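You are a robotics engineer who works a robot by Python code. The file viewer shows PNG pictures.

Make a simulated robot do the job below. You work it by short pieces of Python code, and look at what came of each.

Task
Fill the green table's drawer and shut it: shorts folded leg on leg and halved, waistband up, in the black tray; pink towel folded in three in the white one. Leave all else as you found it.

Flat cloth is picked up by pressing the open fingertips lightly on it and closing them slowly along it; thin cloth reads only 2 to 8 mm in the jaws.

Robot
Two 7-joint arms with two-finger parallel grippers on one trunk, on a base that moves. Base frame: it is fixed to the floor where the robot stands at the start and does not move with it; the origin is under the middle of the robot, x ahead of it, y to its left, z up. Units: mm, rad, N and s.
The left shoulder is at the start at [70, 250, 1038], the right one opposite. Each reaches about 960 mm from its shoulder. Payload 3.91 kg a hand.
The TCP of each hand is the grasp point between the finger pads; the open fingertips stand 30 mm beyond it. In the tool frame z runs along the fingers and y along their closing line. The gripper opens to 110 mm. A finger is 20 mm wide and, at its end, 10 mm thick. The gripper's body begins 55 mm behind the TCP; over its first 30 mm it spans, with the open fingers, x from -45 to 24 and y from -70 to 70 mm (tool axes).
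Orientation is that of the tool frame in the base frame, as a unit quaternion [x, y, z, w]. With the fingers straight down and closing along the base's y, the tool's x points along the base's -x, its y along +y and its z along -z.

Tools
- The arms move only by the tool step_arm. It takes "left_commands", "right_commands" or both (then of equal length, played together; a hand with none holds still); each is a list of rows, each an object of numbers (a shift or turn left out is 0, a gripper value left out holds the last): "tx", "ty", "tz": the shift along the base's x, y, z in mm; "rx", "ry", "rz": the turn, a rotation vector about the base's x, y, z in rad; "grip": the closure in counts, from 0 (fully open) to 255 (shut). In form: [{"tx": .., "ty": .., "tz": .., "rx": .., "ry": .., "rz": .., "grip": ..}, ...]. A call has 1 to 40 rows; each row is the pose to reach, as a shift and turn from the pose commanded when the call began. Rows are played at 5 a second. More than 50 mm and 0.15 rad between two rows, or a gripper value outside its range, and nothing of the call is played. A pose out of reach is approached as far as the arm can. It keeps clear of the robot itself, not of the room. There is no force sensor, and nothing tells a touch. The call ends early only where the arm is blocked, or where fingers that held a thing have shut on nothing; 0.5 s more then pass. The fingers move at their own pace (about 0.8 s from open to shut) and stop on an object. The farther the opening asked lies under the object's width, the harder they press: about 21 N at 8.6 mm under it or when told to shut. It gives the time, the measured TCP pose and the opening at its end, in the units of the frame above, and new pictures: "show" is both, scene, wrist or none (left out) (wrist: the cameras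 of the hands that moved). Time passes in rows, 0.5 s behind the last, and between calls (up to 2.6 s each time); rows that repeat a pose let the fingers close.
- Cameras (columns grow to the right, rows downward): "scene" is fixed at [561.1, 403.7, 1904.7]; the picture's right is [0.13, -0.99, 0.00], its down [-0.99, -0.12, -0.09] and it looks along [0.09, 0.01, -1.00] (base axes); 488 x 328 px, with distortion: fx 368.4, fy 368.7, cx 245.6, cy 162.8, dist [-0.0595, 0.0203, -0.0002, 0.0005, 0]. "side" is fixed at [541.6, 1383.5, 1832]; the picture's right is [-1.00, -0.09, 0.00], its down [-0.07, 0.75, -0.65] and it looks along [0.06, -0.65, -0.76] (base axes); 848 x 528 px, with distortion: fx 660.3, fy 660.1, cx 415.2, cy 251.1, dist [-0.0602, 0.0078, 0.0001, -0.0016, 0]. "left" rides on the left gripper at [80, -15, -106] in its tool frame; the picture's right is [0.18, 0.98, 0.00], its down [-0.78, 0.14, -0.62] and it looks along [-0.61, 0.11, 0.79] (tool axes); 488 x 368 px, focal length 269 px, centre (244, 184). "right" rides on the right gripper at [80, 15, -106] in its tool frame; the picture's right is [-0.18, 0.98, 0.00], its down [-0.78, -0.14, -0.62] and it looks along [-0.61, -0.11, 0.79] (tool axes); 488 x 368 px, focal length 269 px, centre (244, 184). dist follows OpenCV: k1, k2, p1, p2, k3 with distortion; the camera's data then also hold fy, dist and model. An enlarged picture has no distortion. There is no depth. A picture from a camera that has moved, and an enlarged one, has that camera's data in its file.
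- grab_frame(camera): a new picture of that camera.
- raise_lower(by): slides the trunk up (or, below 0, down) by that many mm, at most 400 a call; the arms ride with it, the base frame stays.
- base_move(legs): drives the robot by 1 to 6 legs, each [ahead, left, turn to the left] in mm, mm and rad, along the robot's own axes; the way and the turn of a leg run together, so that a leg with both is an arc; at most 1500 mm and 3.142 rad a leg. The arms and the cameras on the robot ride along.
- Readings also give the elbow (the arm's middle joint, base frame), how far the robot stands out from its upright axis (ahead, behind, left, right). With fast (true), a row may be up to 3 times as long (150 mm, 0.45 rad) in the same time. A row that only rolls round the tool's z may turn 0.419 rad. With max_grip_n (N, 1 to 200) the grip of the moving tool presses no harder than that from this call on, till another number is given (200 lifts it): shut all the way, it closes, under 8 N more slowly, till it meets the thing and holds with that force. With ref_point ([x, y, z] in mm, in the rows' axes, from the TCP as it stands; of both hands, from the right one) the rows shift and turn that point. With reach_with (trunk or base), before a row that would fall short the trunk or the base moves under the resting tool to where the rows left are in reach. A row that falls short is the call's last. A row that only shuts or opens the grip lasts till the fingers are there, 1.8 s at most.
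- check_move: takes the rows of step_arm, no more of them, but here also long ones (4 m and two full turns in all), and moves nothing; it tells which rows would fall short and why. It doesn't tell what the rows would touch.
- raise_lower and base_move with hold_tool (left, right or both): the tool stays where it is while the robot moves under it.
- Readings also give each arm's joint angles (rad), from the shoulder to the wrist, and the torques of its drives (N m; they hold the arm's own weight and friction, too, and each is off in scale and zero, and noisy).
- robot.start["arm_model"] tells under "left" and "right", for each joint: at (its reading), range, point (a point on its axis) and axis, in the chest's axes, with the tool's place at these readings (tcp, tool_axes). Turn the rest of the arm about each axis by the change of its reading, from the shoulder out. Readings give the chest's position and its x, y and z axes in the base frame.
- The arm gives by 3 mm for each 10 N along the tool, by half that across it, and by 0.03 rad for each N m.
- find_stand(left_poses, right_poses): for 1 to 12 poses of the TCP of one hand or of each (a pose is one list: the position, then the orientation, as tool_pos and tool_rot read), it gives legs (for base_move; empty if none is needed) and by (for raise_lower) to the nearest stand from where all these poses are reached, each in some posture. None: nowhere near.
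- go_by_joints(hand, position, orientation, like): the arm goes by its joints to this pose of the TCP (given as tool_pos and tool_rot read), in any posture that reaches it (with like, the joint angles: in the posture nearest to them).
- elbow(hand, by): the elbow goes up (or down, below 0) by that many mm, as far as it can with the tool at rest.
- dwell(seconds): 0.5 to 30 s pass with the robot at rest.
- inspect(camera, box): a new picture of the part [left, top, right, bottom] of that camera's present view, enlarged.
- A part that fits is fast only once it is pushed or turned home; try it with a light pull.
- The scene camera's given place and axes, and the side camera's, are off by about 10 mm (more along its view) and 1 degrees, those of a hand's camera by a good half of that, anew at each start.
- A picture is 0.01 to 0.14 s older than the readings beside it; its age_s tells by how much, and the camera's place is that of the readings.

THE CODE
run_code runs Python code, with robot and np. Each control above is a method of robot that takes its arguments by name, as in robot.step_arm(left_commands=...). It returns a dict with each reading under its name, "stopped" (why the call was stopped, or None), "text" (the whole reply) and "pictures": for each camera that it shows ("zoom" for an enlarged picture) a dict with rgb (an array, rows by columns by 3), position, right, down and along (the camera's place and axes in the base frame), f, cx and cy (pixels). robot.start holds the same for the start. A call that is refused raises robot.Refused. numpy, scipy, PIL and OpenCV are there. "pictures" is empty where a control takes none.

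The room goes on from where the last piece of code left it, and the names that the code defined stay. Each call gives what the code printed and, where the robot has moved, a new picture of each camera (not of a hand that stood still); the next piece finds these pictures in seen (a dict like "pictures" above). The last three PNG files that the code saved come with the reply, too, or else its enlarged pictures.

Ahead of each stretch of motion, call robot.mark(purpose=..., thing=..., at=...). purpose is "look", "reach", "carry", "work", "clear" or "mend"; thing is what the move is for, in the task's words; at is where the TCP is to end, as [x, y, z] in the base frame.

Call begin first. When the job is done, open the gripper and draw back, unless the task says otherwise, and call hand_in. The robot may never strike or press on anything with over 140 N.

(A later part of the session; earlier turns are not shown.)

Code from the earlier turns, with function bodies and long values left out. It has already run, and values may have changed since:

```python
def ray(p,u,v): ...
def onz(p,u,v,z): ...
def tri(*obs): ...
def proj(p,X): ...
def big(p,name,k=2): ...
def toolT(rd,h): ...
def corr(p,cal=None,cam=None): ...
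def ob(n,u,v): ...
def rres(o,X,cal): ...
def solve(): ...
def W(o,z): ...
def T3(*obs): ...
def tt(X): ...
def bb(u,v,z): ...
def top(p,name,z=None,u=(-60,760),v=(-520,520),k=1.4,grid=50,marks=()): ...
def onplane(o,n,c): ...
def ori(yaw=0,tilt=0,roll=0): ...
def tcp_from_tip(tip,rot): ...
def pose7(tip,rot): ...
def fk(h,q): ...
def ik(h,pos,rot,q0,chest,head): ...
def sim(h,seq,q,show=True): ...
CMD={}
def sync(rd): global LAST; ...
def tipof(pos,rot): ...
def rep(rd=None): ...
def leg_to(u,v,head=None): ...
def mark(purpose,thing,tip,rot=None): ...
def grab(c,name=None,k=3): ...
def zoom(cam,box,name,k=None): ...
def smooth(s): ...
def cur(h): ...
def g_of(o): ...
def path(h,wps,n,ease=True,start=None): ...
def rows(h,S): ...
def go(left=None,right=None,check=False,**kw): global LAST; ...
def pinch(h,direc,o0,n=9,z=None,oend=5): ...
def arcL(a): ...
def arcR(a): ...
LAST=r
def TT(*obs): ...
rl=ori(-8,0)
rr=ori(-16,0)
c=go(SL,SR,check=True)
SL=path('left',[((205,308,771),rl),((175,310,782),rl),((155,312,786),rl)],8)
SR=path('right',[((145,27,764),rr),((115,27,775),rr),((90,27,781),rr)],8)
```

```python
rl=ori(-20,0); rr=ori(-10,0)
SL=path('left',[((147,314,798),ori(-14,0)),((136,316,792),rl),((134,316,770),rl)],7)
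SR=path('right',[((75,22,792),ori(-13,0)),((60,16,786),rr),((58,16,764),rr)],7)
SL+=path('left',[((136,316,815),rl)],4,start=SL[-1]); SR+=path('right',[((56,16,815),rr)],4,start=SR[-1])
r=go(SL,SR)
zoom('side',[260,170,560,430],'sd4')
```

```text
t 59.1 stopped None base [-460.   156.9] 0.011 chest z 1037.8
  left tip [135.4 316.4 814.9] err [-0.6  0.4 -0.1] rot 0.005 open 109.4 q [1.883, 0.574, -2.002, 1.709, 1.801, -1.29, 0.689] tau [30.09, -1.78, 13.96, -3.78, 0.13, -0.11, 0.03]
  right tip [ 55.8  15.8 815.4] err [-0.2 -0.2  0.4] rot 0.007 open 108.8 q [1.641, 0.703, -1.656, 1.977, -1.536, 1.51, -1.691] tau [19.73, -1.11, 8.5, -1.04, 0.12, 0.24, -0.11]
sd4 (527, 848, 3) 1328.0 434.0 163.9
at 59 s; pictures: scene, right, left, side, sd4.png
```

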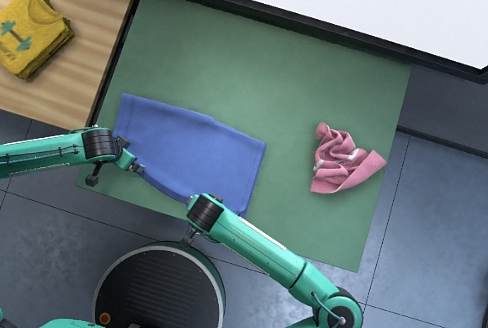

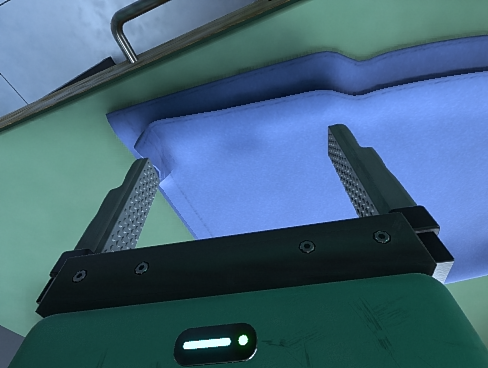

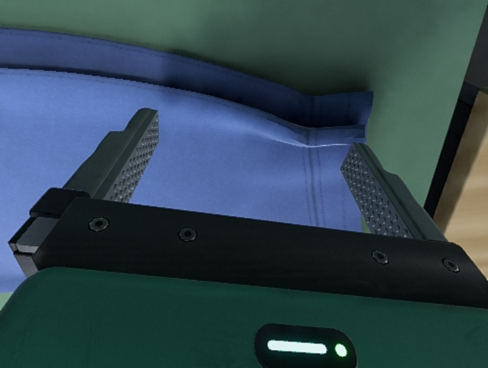

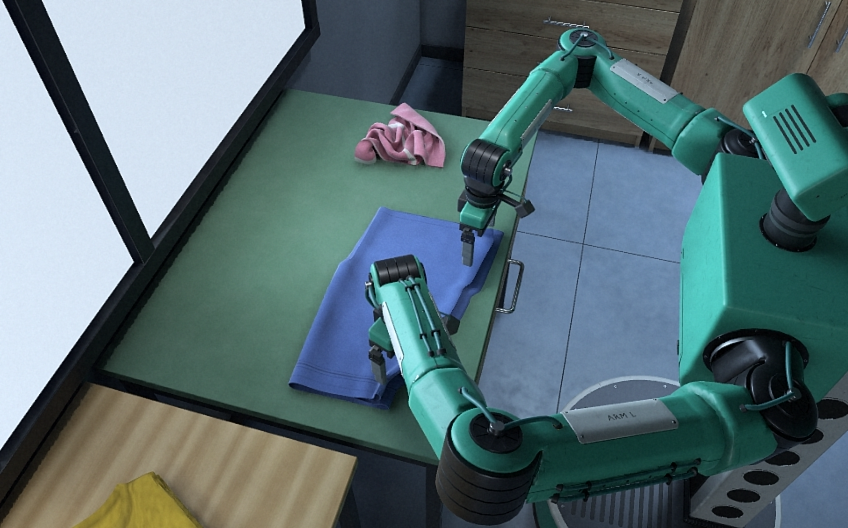

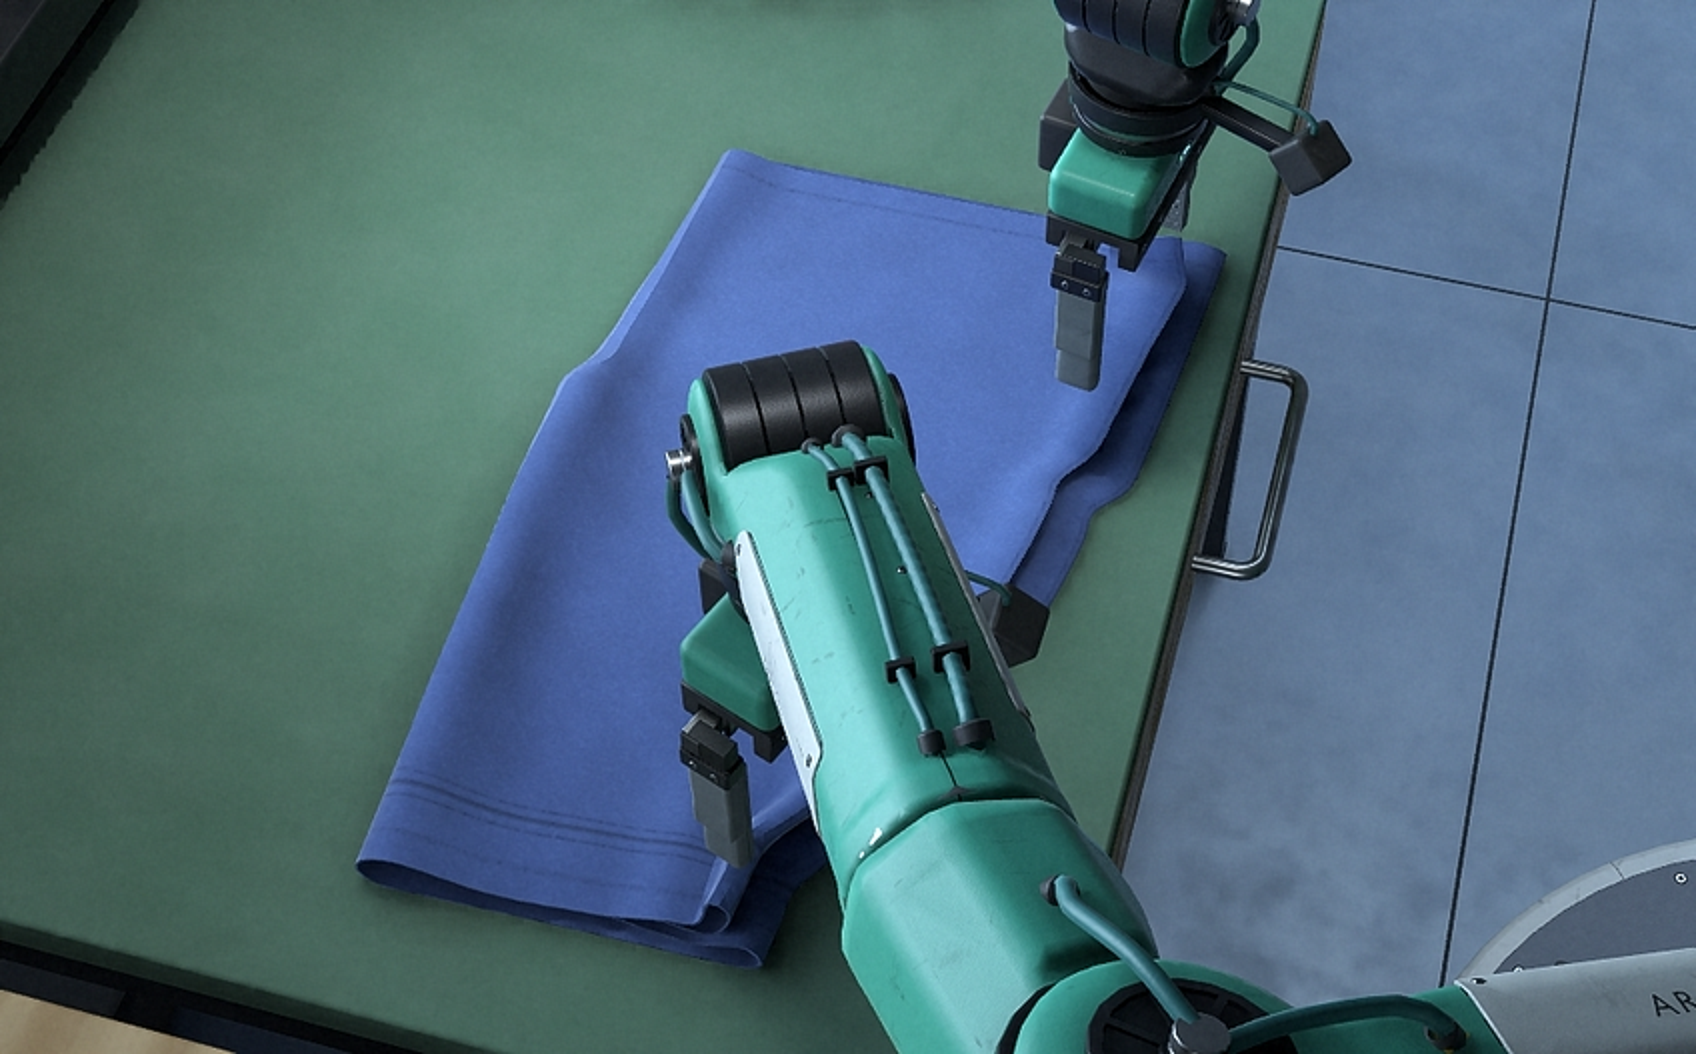

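```python
grab('right','r6',2)
zoom('side',[490,245,540,325],'sd7',1); zoom('scene',[180,215,250,255],'sc7',2)
rh=ori(-90,25)
SR=path('right',[((-20,5,800),ori(-50,12),50),((-58,0,735),ori(-88,24),32),((-48,0,705),rh,30)],14)
SR2=path('right',[((-31,0,669),rh)],4,start=SR[-1])
SR3=path('right',[((-431,0,669),rh)],16,ease=False,start=SR2[-1])
go(None,SR+SR2+SR3,check=True)
for px in [(847,180),(847,300),(847,450),(700,527),(847,527)]: print(tt(W(ob('side',*px),0)))
```

```text
sd7 (527, 848, 3) 4331.4 -232.7 40.3
sc7 (327, 488, 3) 2554.1 457.4 -338.7
right n 34 max step 25.0 0.136
right hand would fall short: row 21, 22, 23, 24, 25, 26, 27, 28, 29, 30, 31, 32, 33, 34 (row 21: joint 4 at its end (1 is at the shoulder); short by 8.0 mm and 0.0 rad; the last pose is in reach with the trunk moved by 100.0 mm; with reach_with the robot looks for a place from which the rows are in reach)
[-1244.3 -1454.5     0. ]
[-1151.6  -790.4     0. ]
[-1075.6  -195.6     0. ]
[-646.7  145.     0. ]
[-1047.7    44.4     0. ]
at 59 s; pictures: scene, side, r6.png, sd7.png, sc7.png
```

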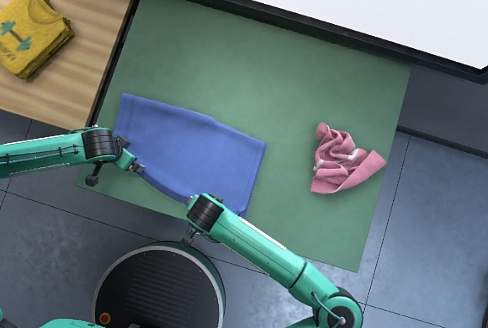

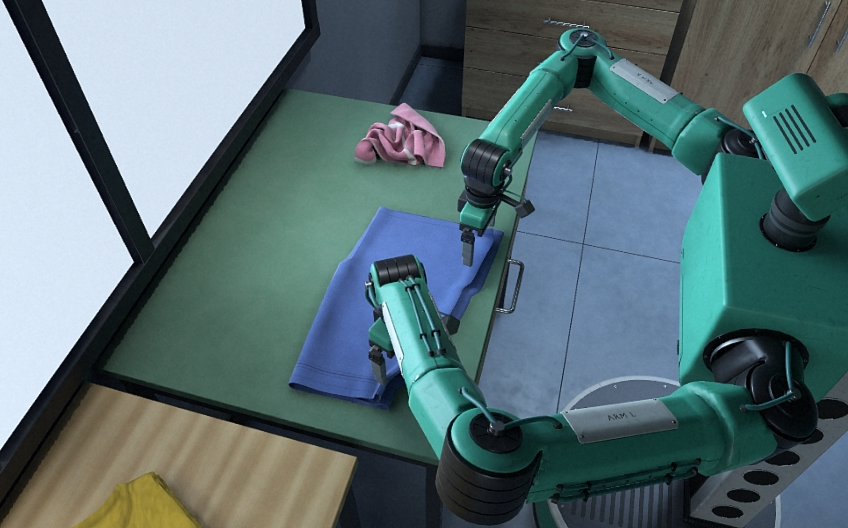

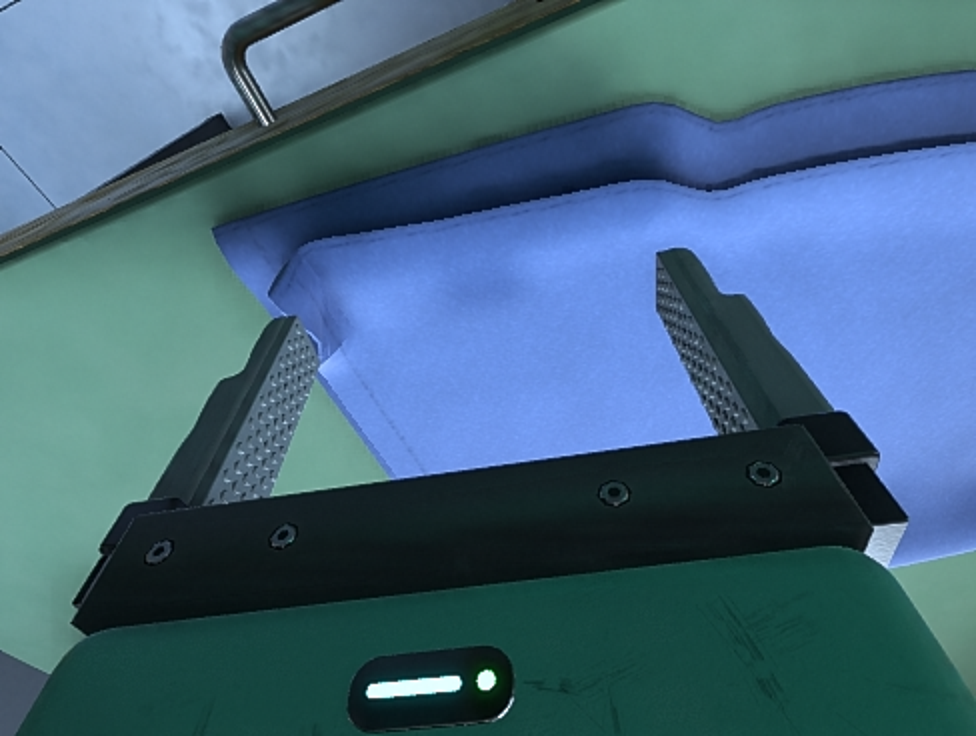

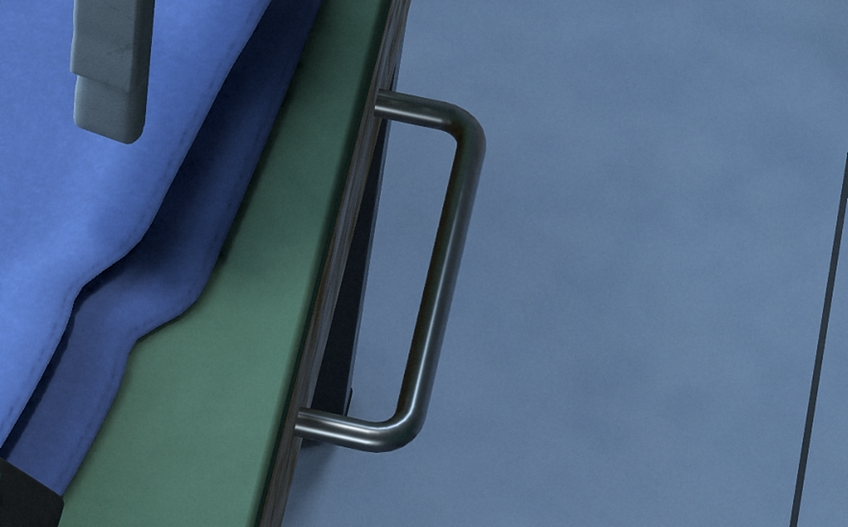

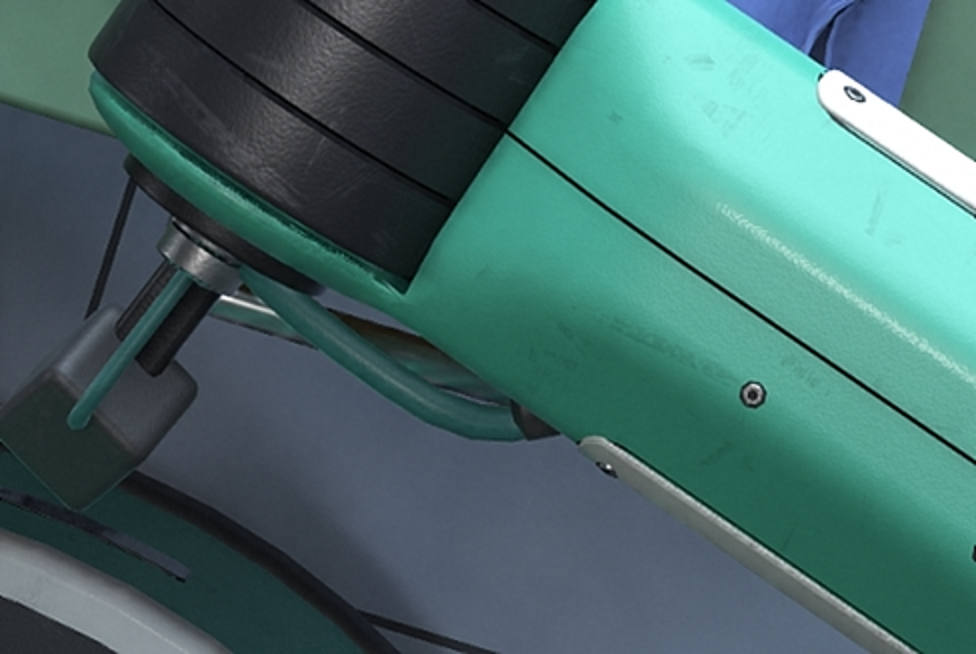

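```python
np.set_printoptions(precision=2,suppress=True)
for dz in (130,180):
    print(dz); c=(-460,157,1038+dz)
    q=sim('right',[((56-87*s,16-40*s,815+dz-(146+dz)*s),ori(-10-80*s,22*s),c) for s in np.linspace(0,1,8)],np.array(LAST['right_joint angles']),False)
    sim('right',[((-31-d,-25,669),ori(-90,22),c) for d in range(0,451,50)],q)
np.set_printoptions(precision=1,suppress=True)
for o in (ob('sd7',467,150),ob('sd7',415,400)): print(tt(W(o,682)))
print(TT(ob('r6',238,40),ob('sd7',468,125)))
for o in (ob('r6',290,12),ob('scA',640,530),ob('lA',750,262)): print(tt(W(o,682)))
```

```text
130
r [-31 -25 669] [ 0.93  0.81 -1.78  2.12 -2.73  1.26  0.02] 0.0 [-164. -372.  993.]
r [-81 -25 669] [ 0.87  0.84 -1.81  2.22 -2.83  1.33  0.09] 0.0 [-180. -378.  983.]
r [-131  -25  669] [ 1.39  0.5  -2.55  2.3  -2.84  1.25  0.76] 3.4 [ -45. -276. 1088.]
r [-181  -25  669] [ 1.31  0.46 -2.55  2.36 -2.84  1.38  0.81] 13.3 [ -46. -261. 1058.]
r [-231  -25  669] [ 1.2   0.4  -2.55  2.4  -2.84  1.53  0.88] 22.8 [ -51. -239. 1020.]
r [-281  -25  669] [ 1.08  0.33 -2.55  2.42 -2.84  1.68  0.94] 31.7 [ -64. -214.  975.]
r [-331  -25  669] [ 0.94  0.27 -2.55  2.43 -2.84  1.83  1.01] 40.1 [ -88. -190.  927.]
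r [-381  -25  669] [ 0.8   0.22 -2.55  2.41 -2.84  1.96  1.06] 48.7 [-123. -168.  882.]
r [-431  -25  669] [ 0.69  0.2  -2.55  2.38 -2.84  1.99  1.07] 59.1 [-156. -162.  853.]
r [-481  -25  669] [ 0.58  0.19 -2.55  2.34 -2.84  1.99  1.08] 72.3 [-190. -157.  829.]
180
r [-31 -25 669] [ 0.84  0.78 -1.77  2.   -2.8   1.19  0.02] 0.0 [-172. -361. 1017.]
r [-81 -25 669] [ 1.3   0.54 -2.46  2.09 -2.84  1.11  0.63] 0.7 [ -60. -289. 1112.]
r [-131  -25  669] [ 1.3   0.46 -2.55  2.16 -2.84  1.2   0.76] 10.5 [ -47. -260. 1106.]
r [-181  -25  669] [ 1.22  0.42 -2.55  2.22 -2.84  1.32  0.8 ] 20.3 [ -51. -249. 1078.]
r [-231  -25  669] [ 1.13  0.38 -2.55  2.26 -2.84  1.45  0.85] 29.7 [ -60. -233. 1045.]
r [-281  -25  669] [ 1.02  0.33 -2.55  2.28 -2.84  1.59  0.91] 38.7 [ -75. -213. 1007.]
r [-331  -25  669] [ 0.9   0.28 -2.55  2.29 -2.84  1.72  0.97] 47.3 [ -98. -194.  966.]
r [-381  -25  669] [ 0.78  0.23 -2.55  2.27 -2.84  1.83  1.01] 55.8 [-130. -176.  928.]
r [-431  -25  669] [ 0.64  0.19 -2.55  2.24 -2.84  1.93  1.05] 64.5 [-168. -160.  894.]
r [-481  -25  669] [ 0.52  0.17 -2.55  2.19 -2.84  1.99  1.08] 73.6 [-209. -150.  867.]
[-35.5 -56.4 682. ]
[-37.1  52.5 682. ]
(array([-34.6, -56.9, 694.5]), [0.3, 0.3])
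[-36.1 -35.  682. ]
[-36.7  -1.5 682. ]
[-35.1  -2.3 682. ]
at 59 s; pictures: none, as the robot has not moved
```

```python
np.set_printoptions(precision=2,suppress=True)
for dz in (150,210):
    print(dz); c=(-460,157,1038+dz)
    q=sim('right',[((56-87*s,16-40*s,815+dz-(146+dz)*s),ori(-10-80*s,18*s),c) for s in np.linspace(0,1,8)],np.array(LAST['right_joint angles']),False)
    sim('right',[((-31-d,-25,669),ori(-90,max(18-d*.2,-5)),c) for d in range(0,451,50)],q)
np.set_printoptions(precision=1,suppress=True)
for dz in (0,):
    SR=path('right',[((-20,0,800),ori(-50,10),50),((-54,-25,735),ori(-88,17),32),((-44,-25,705),ori(-90,18),30)],14)
    SR2=path('right',[((-32,-25,669),ori(-90,18))],4,start=SR[-1])
    SR3=[(np.array([-32.-d,-25,669]),ori(-90,max(18-d*.2,-5)),255) for d in range(25,426,25)]
    go(None,SR+SR2+SR3,check=True)
```

```text
150
r [-31 -25 669] [ 0.93  0.8  -1.78  2.05 -2.64  1.22 -0.02] 0.0 [-160. -366. 1010.]
r [-81 -25 669] [ 0.93  0.81 -1.79  2.1  -2.47  1.25 -0.06] 0.0 [-162. -370. 1012.]
r [-131  -25  669] [ 0.92  0.82 -1.8   2.13 -2.31  1.28 -0.09] 0.0 [-166. -372. 1011.]
r [-181  -25  669] [ 0.88  0.83 -1.83  2.2  -2.34  1.3  -0.03] 0.0 [-178. -377. 1003.]
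r [-231  -25  669] [ 0.81  0.85 -1.87  2.28 -2.46  1.33  0.06] 0.0 [-195. -381.  991.]
r [-281  -25  669] [ 0.72  0.85 -1.92  2.35 -2.6   1.37  0.14] 0.0 [-213. -382.  975.]
r [-331  -25  669] [ 0.63  0.84 -1.98  2.4  -2.74  1.41  0.22] 0.0 [-234. -380.  958.]
r [-381  -25  669] [ 0.88  0.62 -2.43  2.42 -2.84  1.36  0.64] 0.1 [-146. -316.  965.]
r [-431  -25  669] [ 0.85  0.46 -2.55  2.42 -2.84  1.43  0.83] 12.2 [-131. -261.  936.]
r [-481  -25  669] [ 0.72  0.39 -2.55  2.39 -2.84  1.54  0.88] 24.1 [-159. -237.  896.]
210
r [-31 -25 669] [ 0.83  0.75 -1.77  1.91 -2.72  1.13 -0.03] 0.0 [-169. -352. 1038.]
r [-81 -25 669] [ 0.83  0.76 -1.79  1.96 -2.55  1.16 -0.08] 0.0 [-172. -356. 1042.]
r [-131  -25  669] [ 0.83  0.77 -1.8   1.99 -2.38  1.19 -0.13] 0.0 [-175. -359. 1042.]
r [-181  -25  669] [ 0.78  0.79 -1.83  2.05 -2.41  1.21 -0.08] 0.0 [-188. -364. 1035.]
r [-231  -25  669] [ 0.71  0.81 -1.86  2.13 -2.53  1.24  0.01] 0.0 [-207. -370. 1025.]
r [-281  -25  669] [ 0.63  0.82 -1.9   2.19 -2.65  1.27  0.09] 0.0 [-227. -372. 1013.]
r [-331  -25  669] [ 0.55  0.82 -1.95  2.23 -2.78  1.3   0.17] 0.0 [-249. -373.  999.]
r [-381  -25  669] [ 0.91  0.5  -2.55  2.25 -2.84  1.21  0.75] 2.8 [-120. -274. 1017.]
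r [-431  -25  669] [ 0.81  0.45 -2.55  2.25 -2.84  1.3   0.79] 14.9 [-140. -258.  985.]
r [-481  -25  669] [ 0.7   0.4  -2.55  2.23 -2.84  1.38  0.83] 26.3 [-166. -239.  952.]
right n 35 max step 25.0 0.134
right hand would fall short: row 25, 26, 27, 28, 29, 30, 31, 32, 33, 34, 35 (row 25: joint 4 at its end (1 is at the shoulder); short by 22.0 mm and 0.0 rad; the last pose is in reach with the trunk moved by 150.0 mm; with reach_with the robot looks for a place from which the rows are in reach)
at 59 s; pictures: scene, side
```

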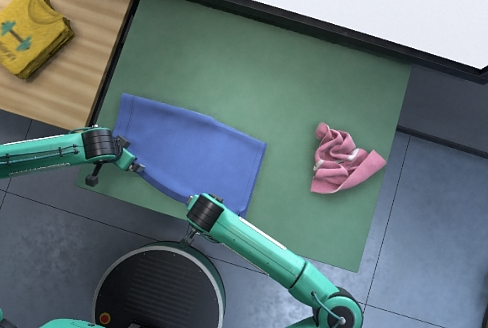

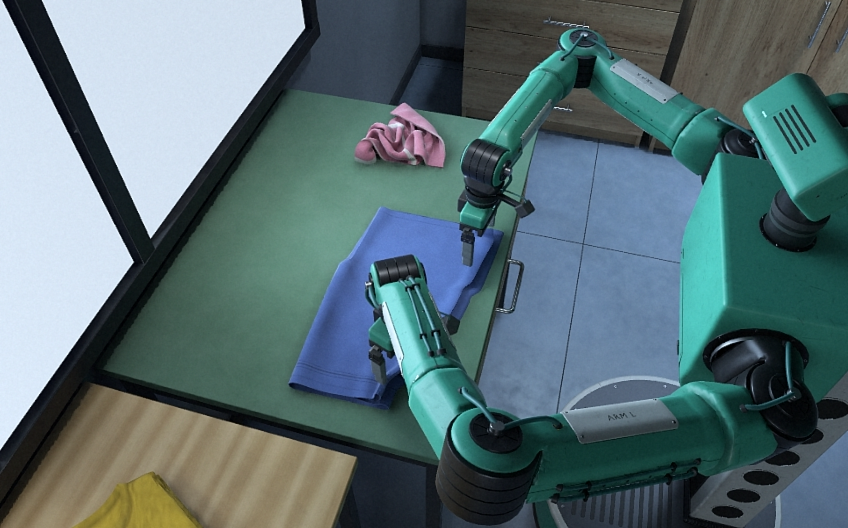

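```python
rh=ori(-90,18)
mark('reach','drawer handle',(-32,-10,670),rh)
SR=path('right',[((-20,5,800),ori(-50,10),50),((-54,-10,738),ori(-88,17),32),((-44,-10,706),rh,30)],14)
r=go(None,SR)
grab('right','r6',2); zoom('side',[470,215,570,335],'sd7',1)
```

```text
t 62.6 stopped None base [-460.   156.9] 0.011 chest z 1038.5
  left tip [135.3 315.7 815.3] err [-0.7 -0.3  0.3] rot 0.004 open 109.4 q [1.881, 0.572, -2.002, 1.709, 1.801, -1.288, 0.689] tau [30.67, -1.59, 13.87, -3.32, 0.17, -0.09, -0.02]
  right tip [-44.6 -11.  706.1] err [-0.6 -1.   0.1] rot 0.004 open 29.6 q [1.377, 0.84, -1.81, 2.414, -2.267, 1.449, 0.101] tau [14.73, 0.78, 6.35, 2.46, -0.28, 0.22, -0.08]
sd7 (527, 848, 3) 2884.5 -36.0 158.2
at 63 s; pictures: scene, right, side, r6.png, sd7.png
```

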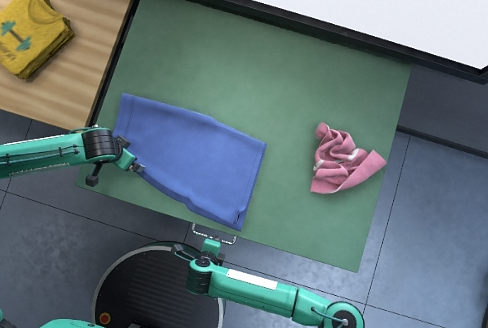

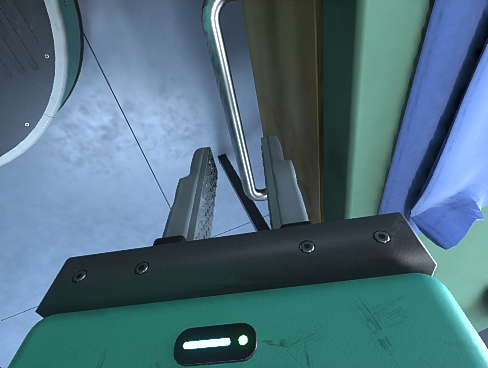

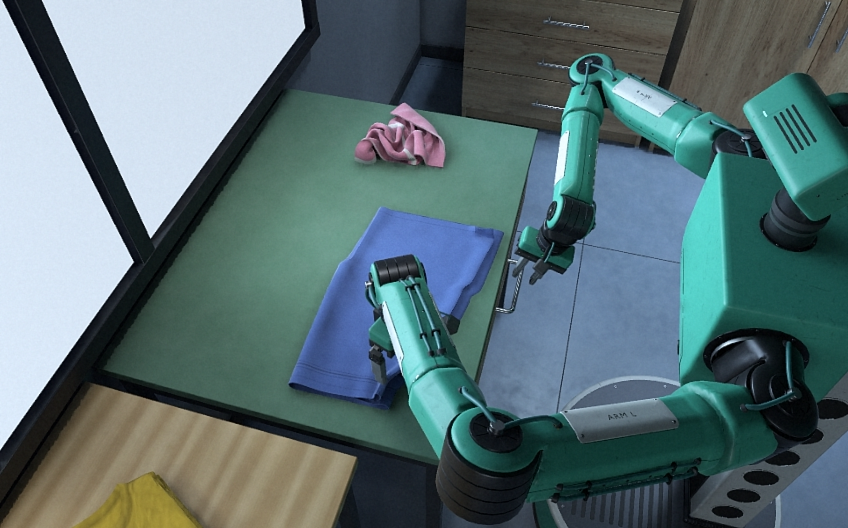

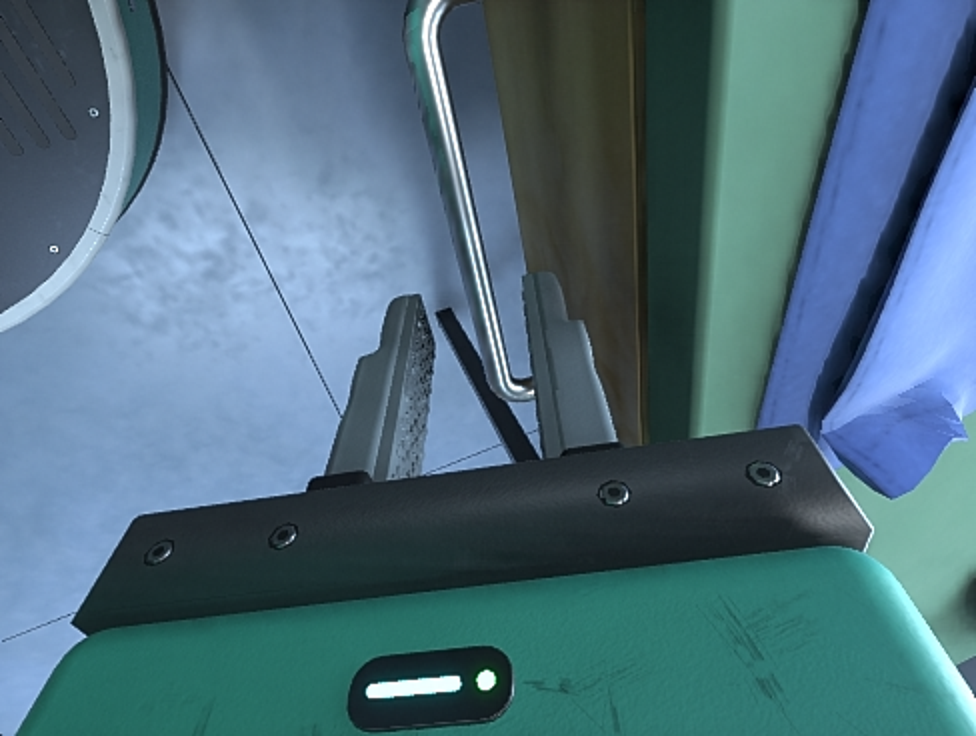

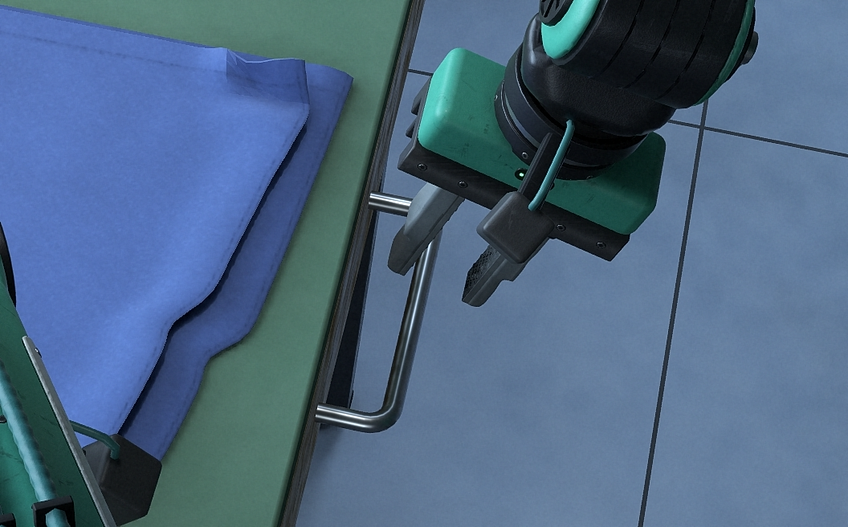

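```python
print([tt(W(o,683)) for o in (ob('r6',478,270),ob('r6',440,110))], TT(ob('r6',427,15),ob('sd7',390,420)),TT(ob('r6',508,387),ob('sdA',800,705)))
pr,Rr_=toolT(LAST,'right'); b=tt(W(ob('r6',478,270),683)); print('bar in tool frame',Rr_.T@(bb(b[0],-11,683)-pr))
```

```text
[array([-36.7,  -8.1, 683. ]), array([-37.3,  43.5, 683. ])] (array([-36. ,  66.3, 682.4]), [1.1, 1.1]) (array([-33. , -71.5, 674.8]), [2.0, 2.0])
bar in tool frame [ 0.   0.4 54.4]
at 63 s; pictures: none, as the robot has not moved
```

```python
S=path('right',[((-31.5,-10,668),rh)],4); S+=[(S[-1][0],rh,255)]
r=go(None,S)
if not r['stopped'] and 5<r['right_opening']<14:
    mark('work','drawer, pull open',(-400,-10,668),ori(-90,0))
    bar=np.array([-36.5,-10,683.4])
    def hp(d,t): return (bar+[-d+16.2*np.sin(np.radians(t)),0,-16.2*np.cos(np.radians(t))],ori(-90,t),255)
    S=[hp(d,18-max(0,d-5)*.17) for d in (4,12,24,40,58,78,98,116,130,138)]
    c=go(None,S,check=True)
    if 'every row' in c['text']: r=go(None,S)
```

```text
t 64.3 stopped None base [-460.   156.9] 0.011 chest z 1038.5
  left tip [135.4 315.9 815.2] err [-0.6 -0.1  0.2] rot 0.004 open 109.4 q [1.881, 0.572, -2.002, 1.709, 1.801, -1.288, 0.689] tau [30.6, -1.27, 14.11, -3.31, 0.11, -0.08, 0.08]
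  right tip [-32.  -10.3 668.1] err [-0.5 -0.3  0.1] rot 0.007 open 9.9 q [1.312, 0.824, -1.843, 2.335, -2.347, 1.393, 0.077] tau [15.16, 0.83, 5.57, 3.6, -0.01, 0.09, 0.09]
right n 10 max step 19.2 0.059
every row is in reach
t 66.7 stopped None base [-460.   156.9] 0.011 chest z 1038.2
  left tip [135.5 315.7 815.1] err [-0.5 -0.3  0.1] rot 0.004 open 109.4 q [1.883, 0.572, -2.002, 1.709, 1.801, -1.29, 0.689] tau [30.8, -1.84, 13.75, -3.27, 0.11, -0.13, 0.03]
  right tip [-174.1  -10.2  669. ] err [ 1.7 -0.2  1.7] rot 0.011 open 9.9 q [1.265, 0.834, -1.852, 2.489, -2.032, 1.433, 0.141] tau [9.95, 1.8, 3.19, 5.36, 1.42, -0.59, 0.11]
at 67 s; pictures: scene, right, side
```

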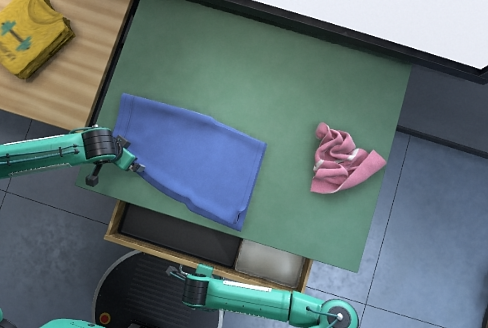

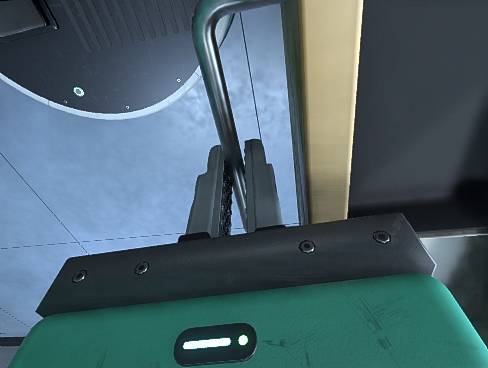

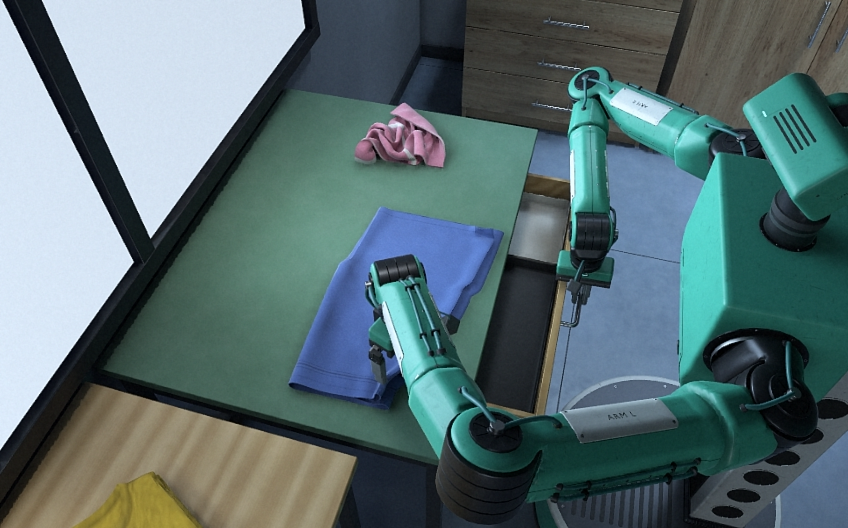

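```python
keep=CMD['right']
r=robot.raise_lower(by=160,hold_tool='right'); LAST=r; rep(r); sync(r)
t0,r0=cur('right'); print(t0)
S=[(np.array([t0[0]-d,-10,668.]),ori(-90,-5-d*.03),255) for d in range(20,261,20)]
c=go(None,S,check=True)
top(grab('scene'),'top',z=700,u=(-300,150),v=(-400,400),k=1.6); zoom('side',[450,150,620,440],'sd8')
```

```text
t 69.6 stopped None base [-460.   156.9] 0.011 chest z 1198.4
  left tip [135.5 315.7 974.7] err [ -0.5  -0.3 159.7] rot 0.006 open 109.4 q [1.88, 0.572, -2.0, 1.709, 1.799, -1.29, 0.691] tau [31.28, -0.61, 13.89, -2.92, 0.25, -0.21, -0.05]
  right tip [-174.9  -10.3  669.1] err [ 0.9 -0.3  1.8] rot 0.009 open 9.9 q [1.018, 0.754, -2.005, 2.175, -2.34, 1.213, 0.08] tau [10.46, 2.83, 3.11, 6.32, 0.87, -0.3, 0.21]
[-174.9  -10.3  669.1]
right n 13 max step 19.7 0.021
every row is in reach
sd8 (527, 848, 3) 1186.5 206.3 183.1
at 70 s; pictures: scene, left, side, top.png, sd8.png
```

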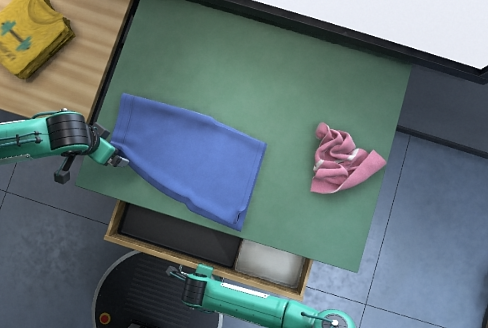

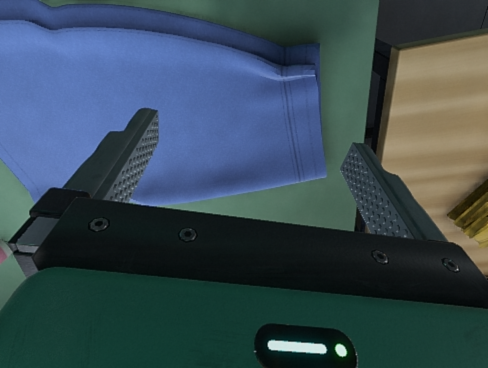

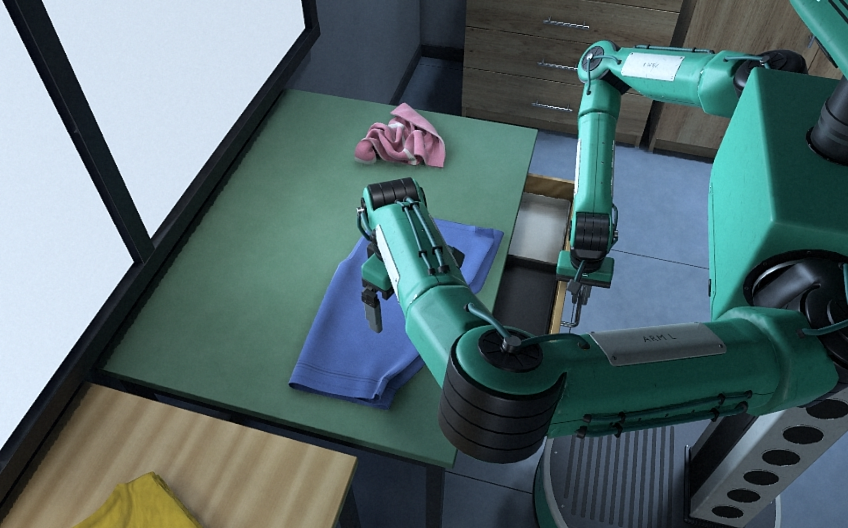

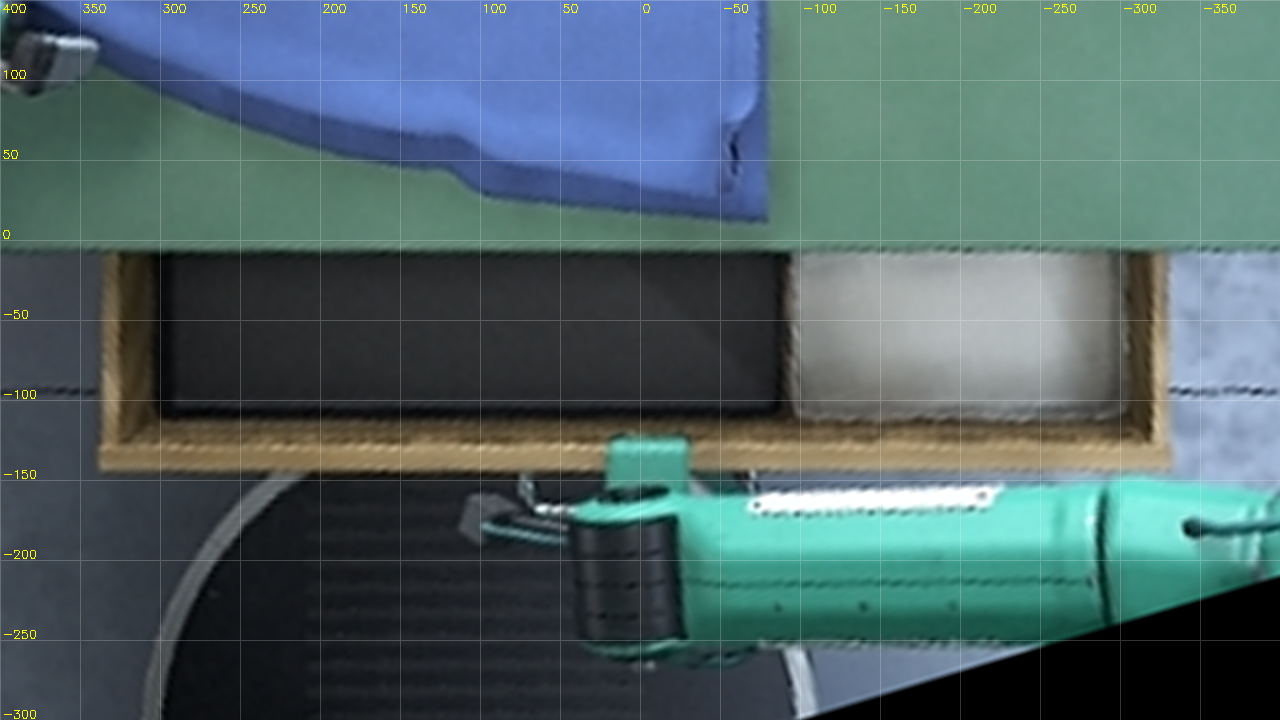

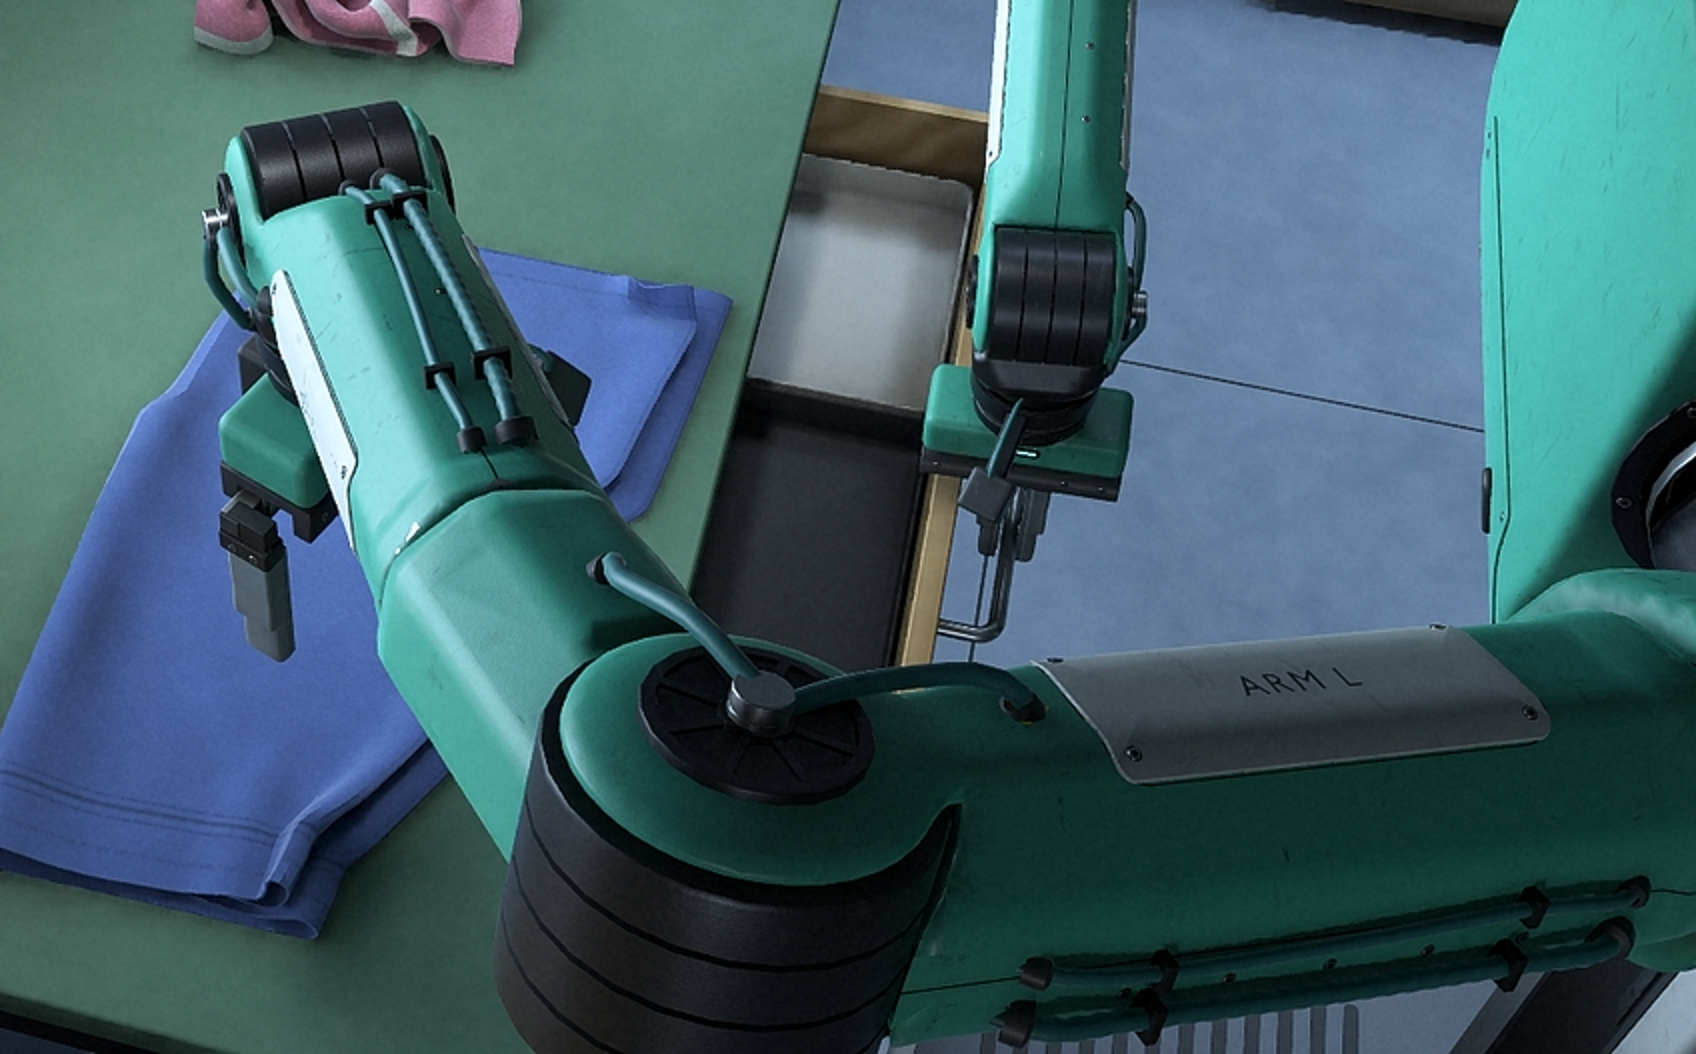

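```python
S=[(np.array([t0[0]-d,-10,668.5]),ori(-90,-5-d*.03),255) for d in (10,28,48,68,88,106,120,130)]
r=go(None,S)
top(grab('scene'),'top',z=700,u=(-400,100),v=(-400,400),k=1.6);
```

```text
t 71.6 stopped None base [-460.   156.9] 0.011 chest z 1198.4
  left tip [135.4 315.7 975.2] err [-0.2  0.1  0.5] rot 0.002 open 109.4 q [1.881, 0.574, -2.0, 1.709, 1.801, -1.29, 0.691] tau [30.49, -1.86, 13.79, -3.39, 0.14, -0.06, -0.03]
  right tip [-303.9  -10.3  669.8] err [ 1.  -0.3  1.3] rot 0.008 open 9.9 q [0.834, 0.754, -2.091, 2.33, -2.559, 1.307, 0.276] tau [4.48, 3.49, 0.18, 7.29, 1.02, -0.53, 0.28]
at 72 s; pictures: scene, right, side, top.png
```

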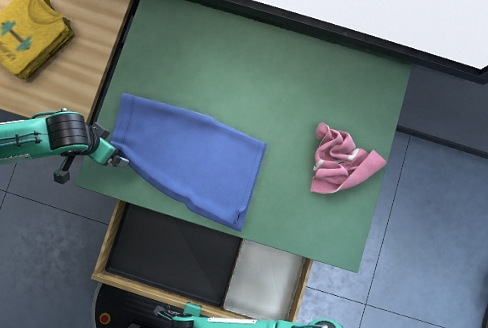

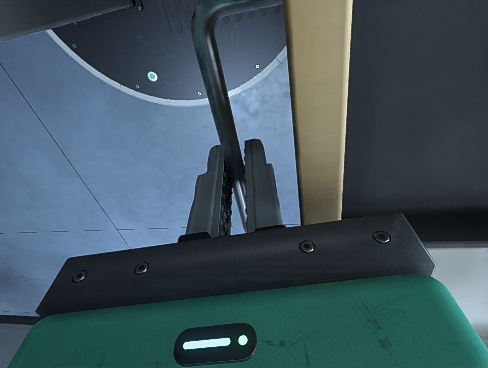

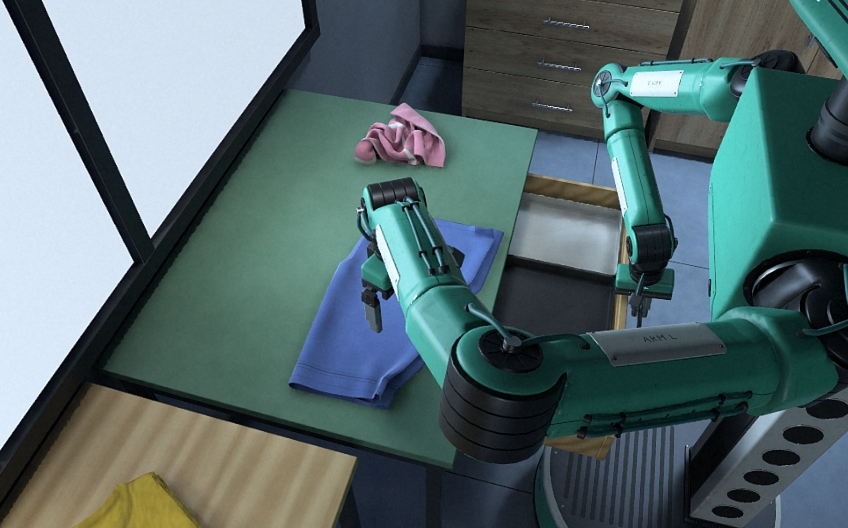

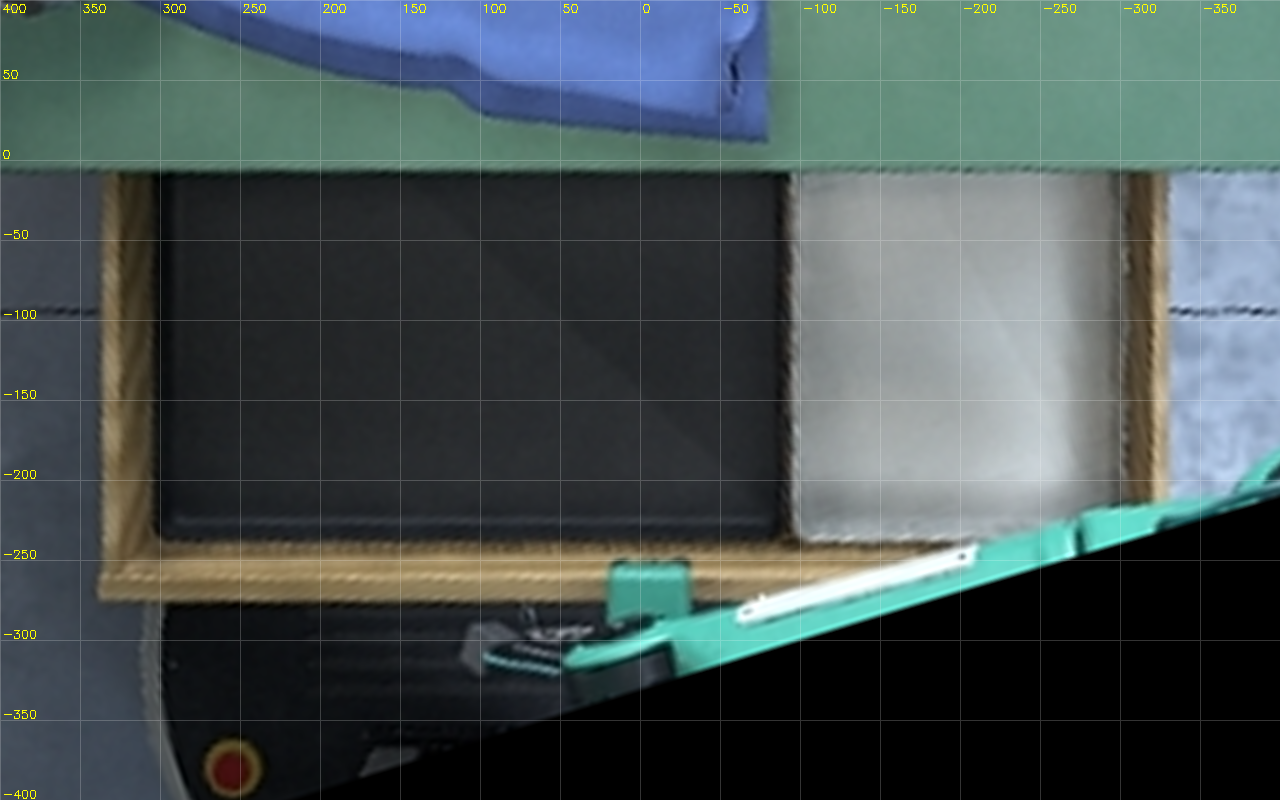

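```python
t0,_=cur('right')
S=[(np.array([t0[0]-d,-10,668.5]),ori(-90,-9-d*.02),255) for d in (8,18,28,38,48,58,66)]
r=go(None,S)
top(grab('scene'),'top',z=700,u=(-400,100),v=(-400,400),k=1.6); zoom('side',[470,160,700,340],'sd8',1)
```

```text
t 73.4 stopped None base [-460.   156.9] 0.011 chest z 1198.7
  left tip [135.6 315.9 975.1] err [0.  0.2 0.4] rot 0.002 open 109.4 q [1.88, 0.574, -2.0, 1.709, 1.799, -1.29, 0.691] tau [30.66, -1.71, 13.99, -3.6, 0.14, -0.06, -0.03]
  right tip [-370.3  -10.2  670.1] err [ 0.6 -0.2  1.6] rot 0.01 open 9.9 q [0.717, 0.731, -2.157, 2.374, -2.709, 1.363, 0.379] tau [3.81, 4.2, -0.59, 7.28, 1.1, -0.8, 0.19]
sd8 (527, 848, 3) 1904.9 -72.2 266.6
at 73 s; pictures: scene, right, side, top.png, sd8.png
```

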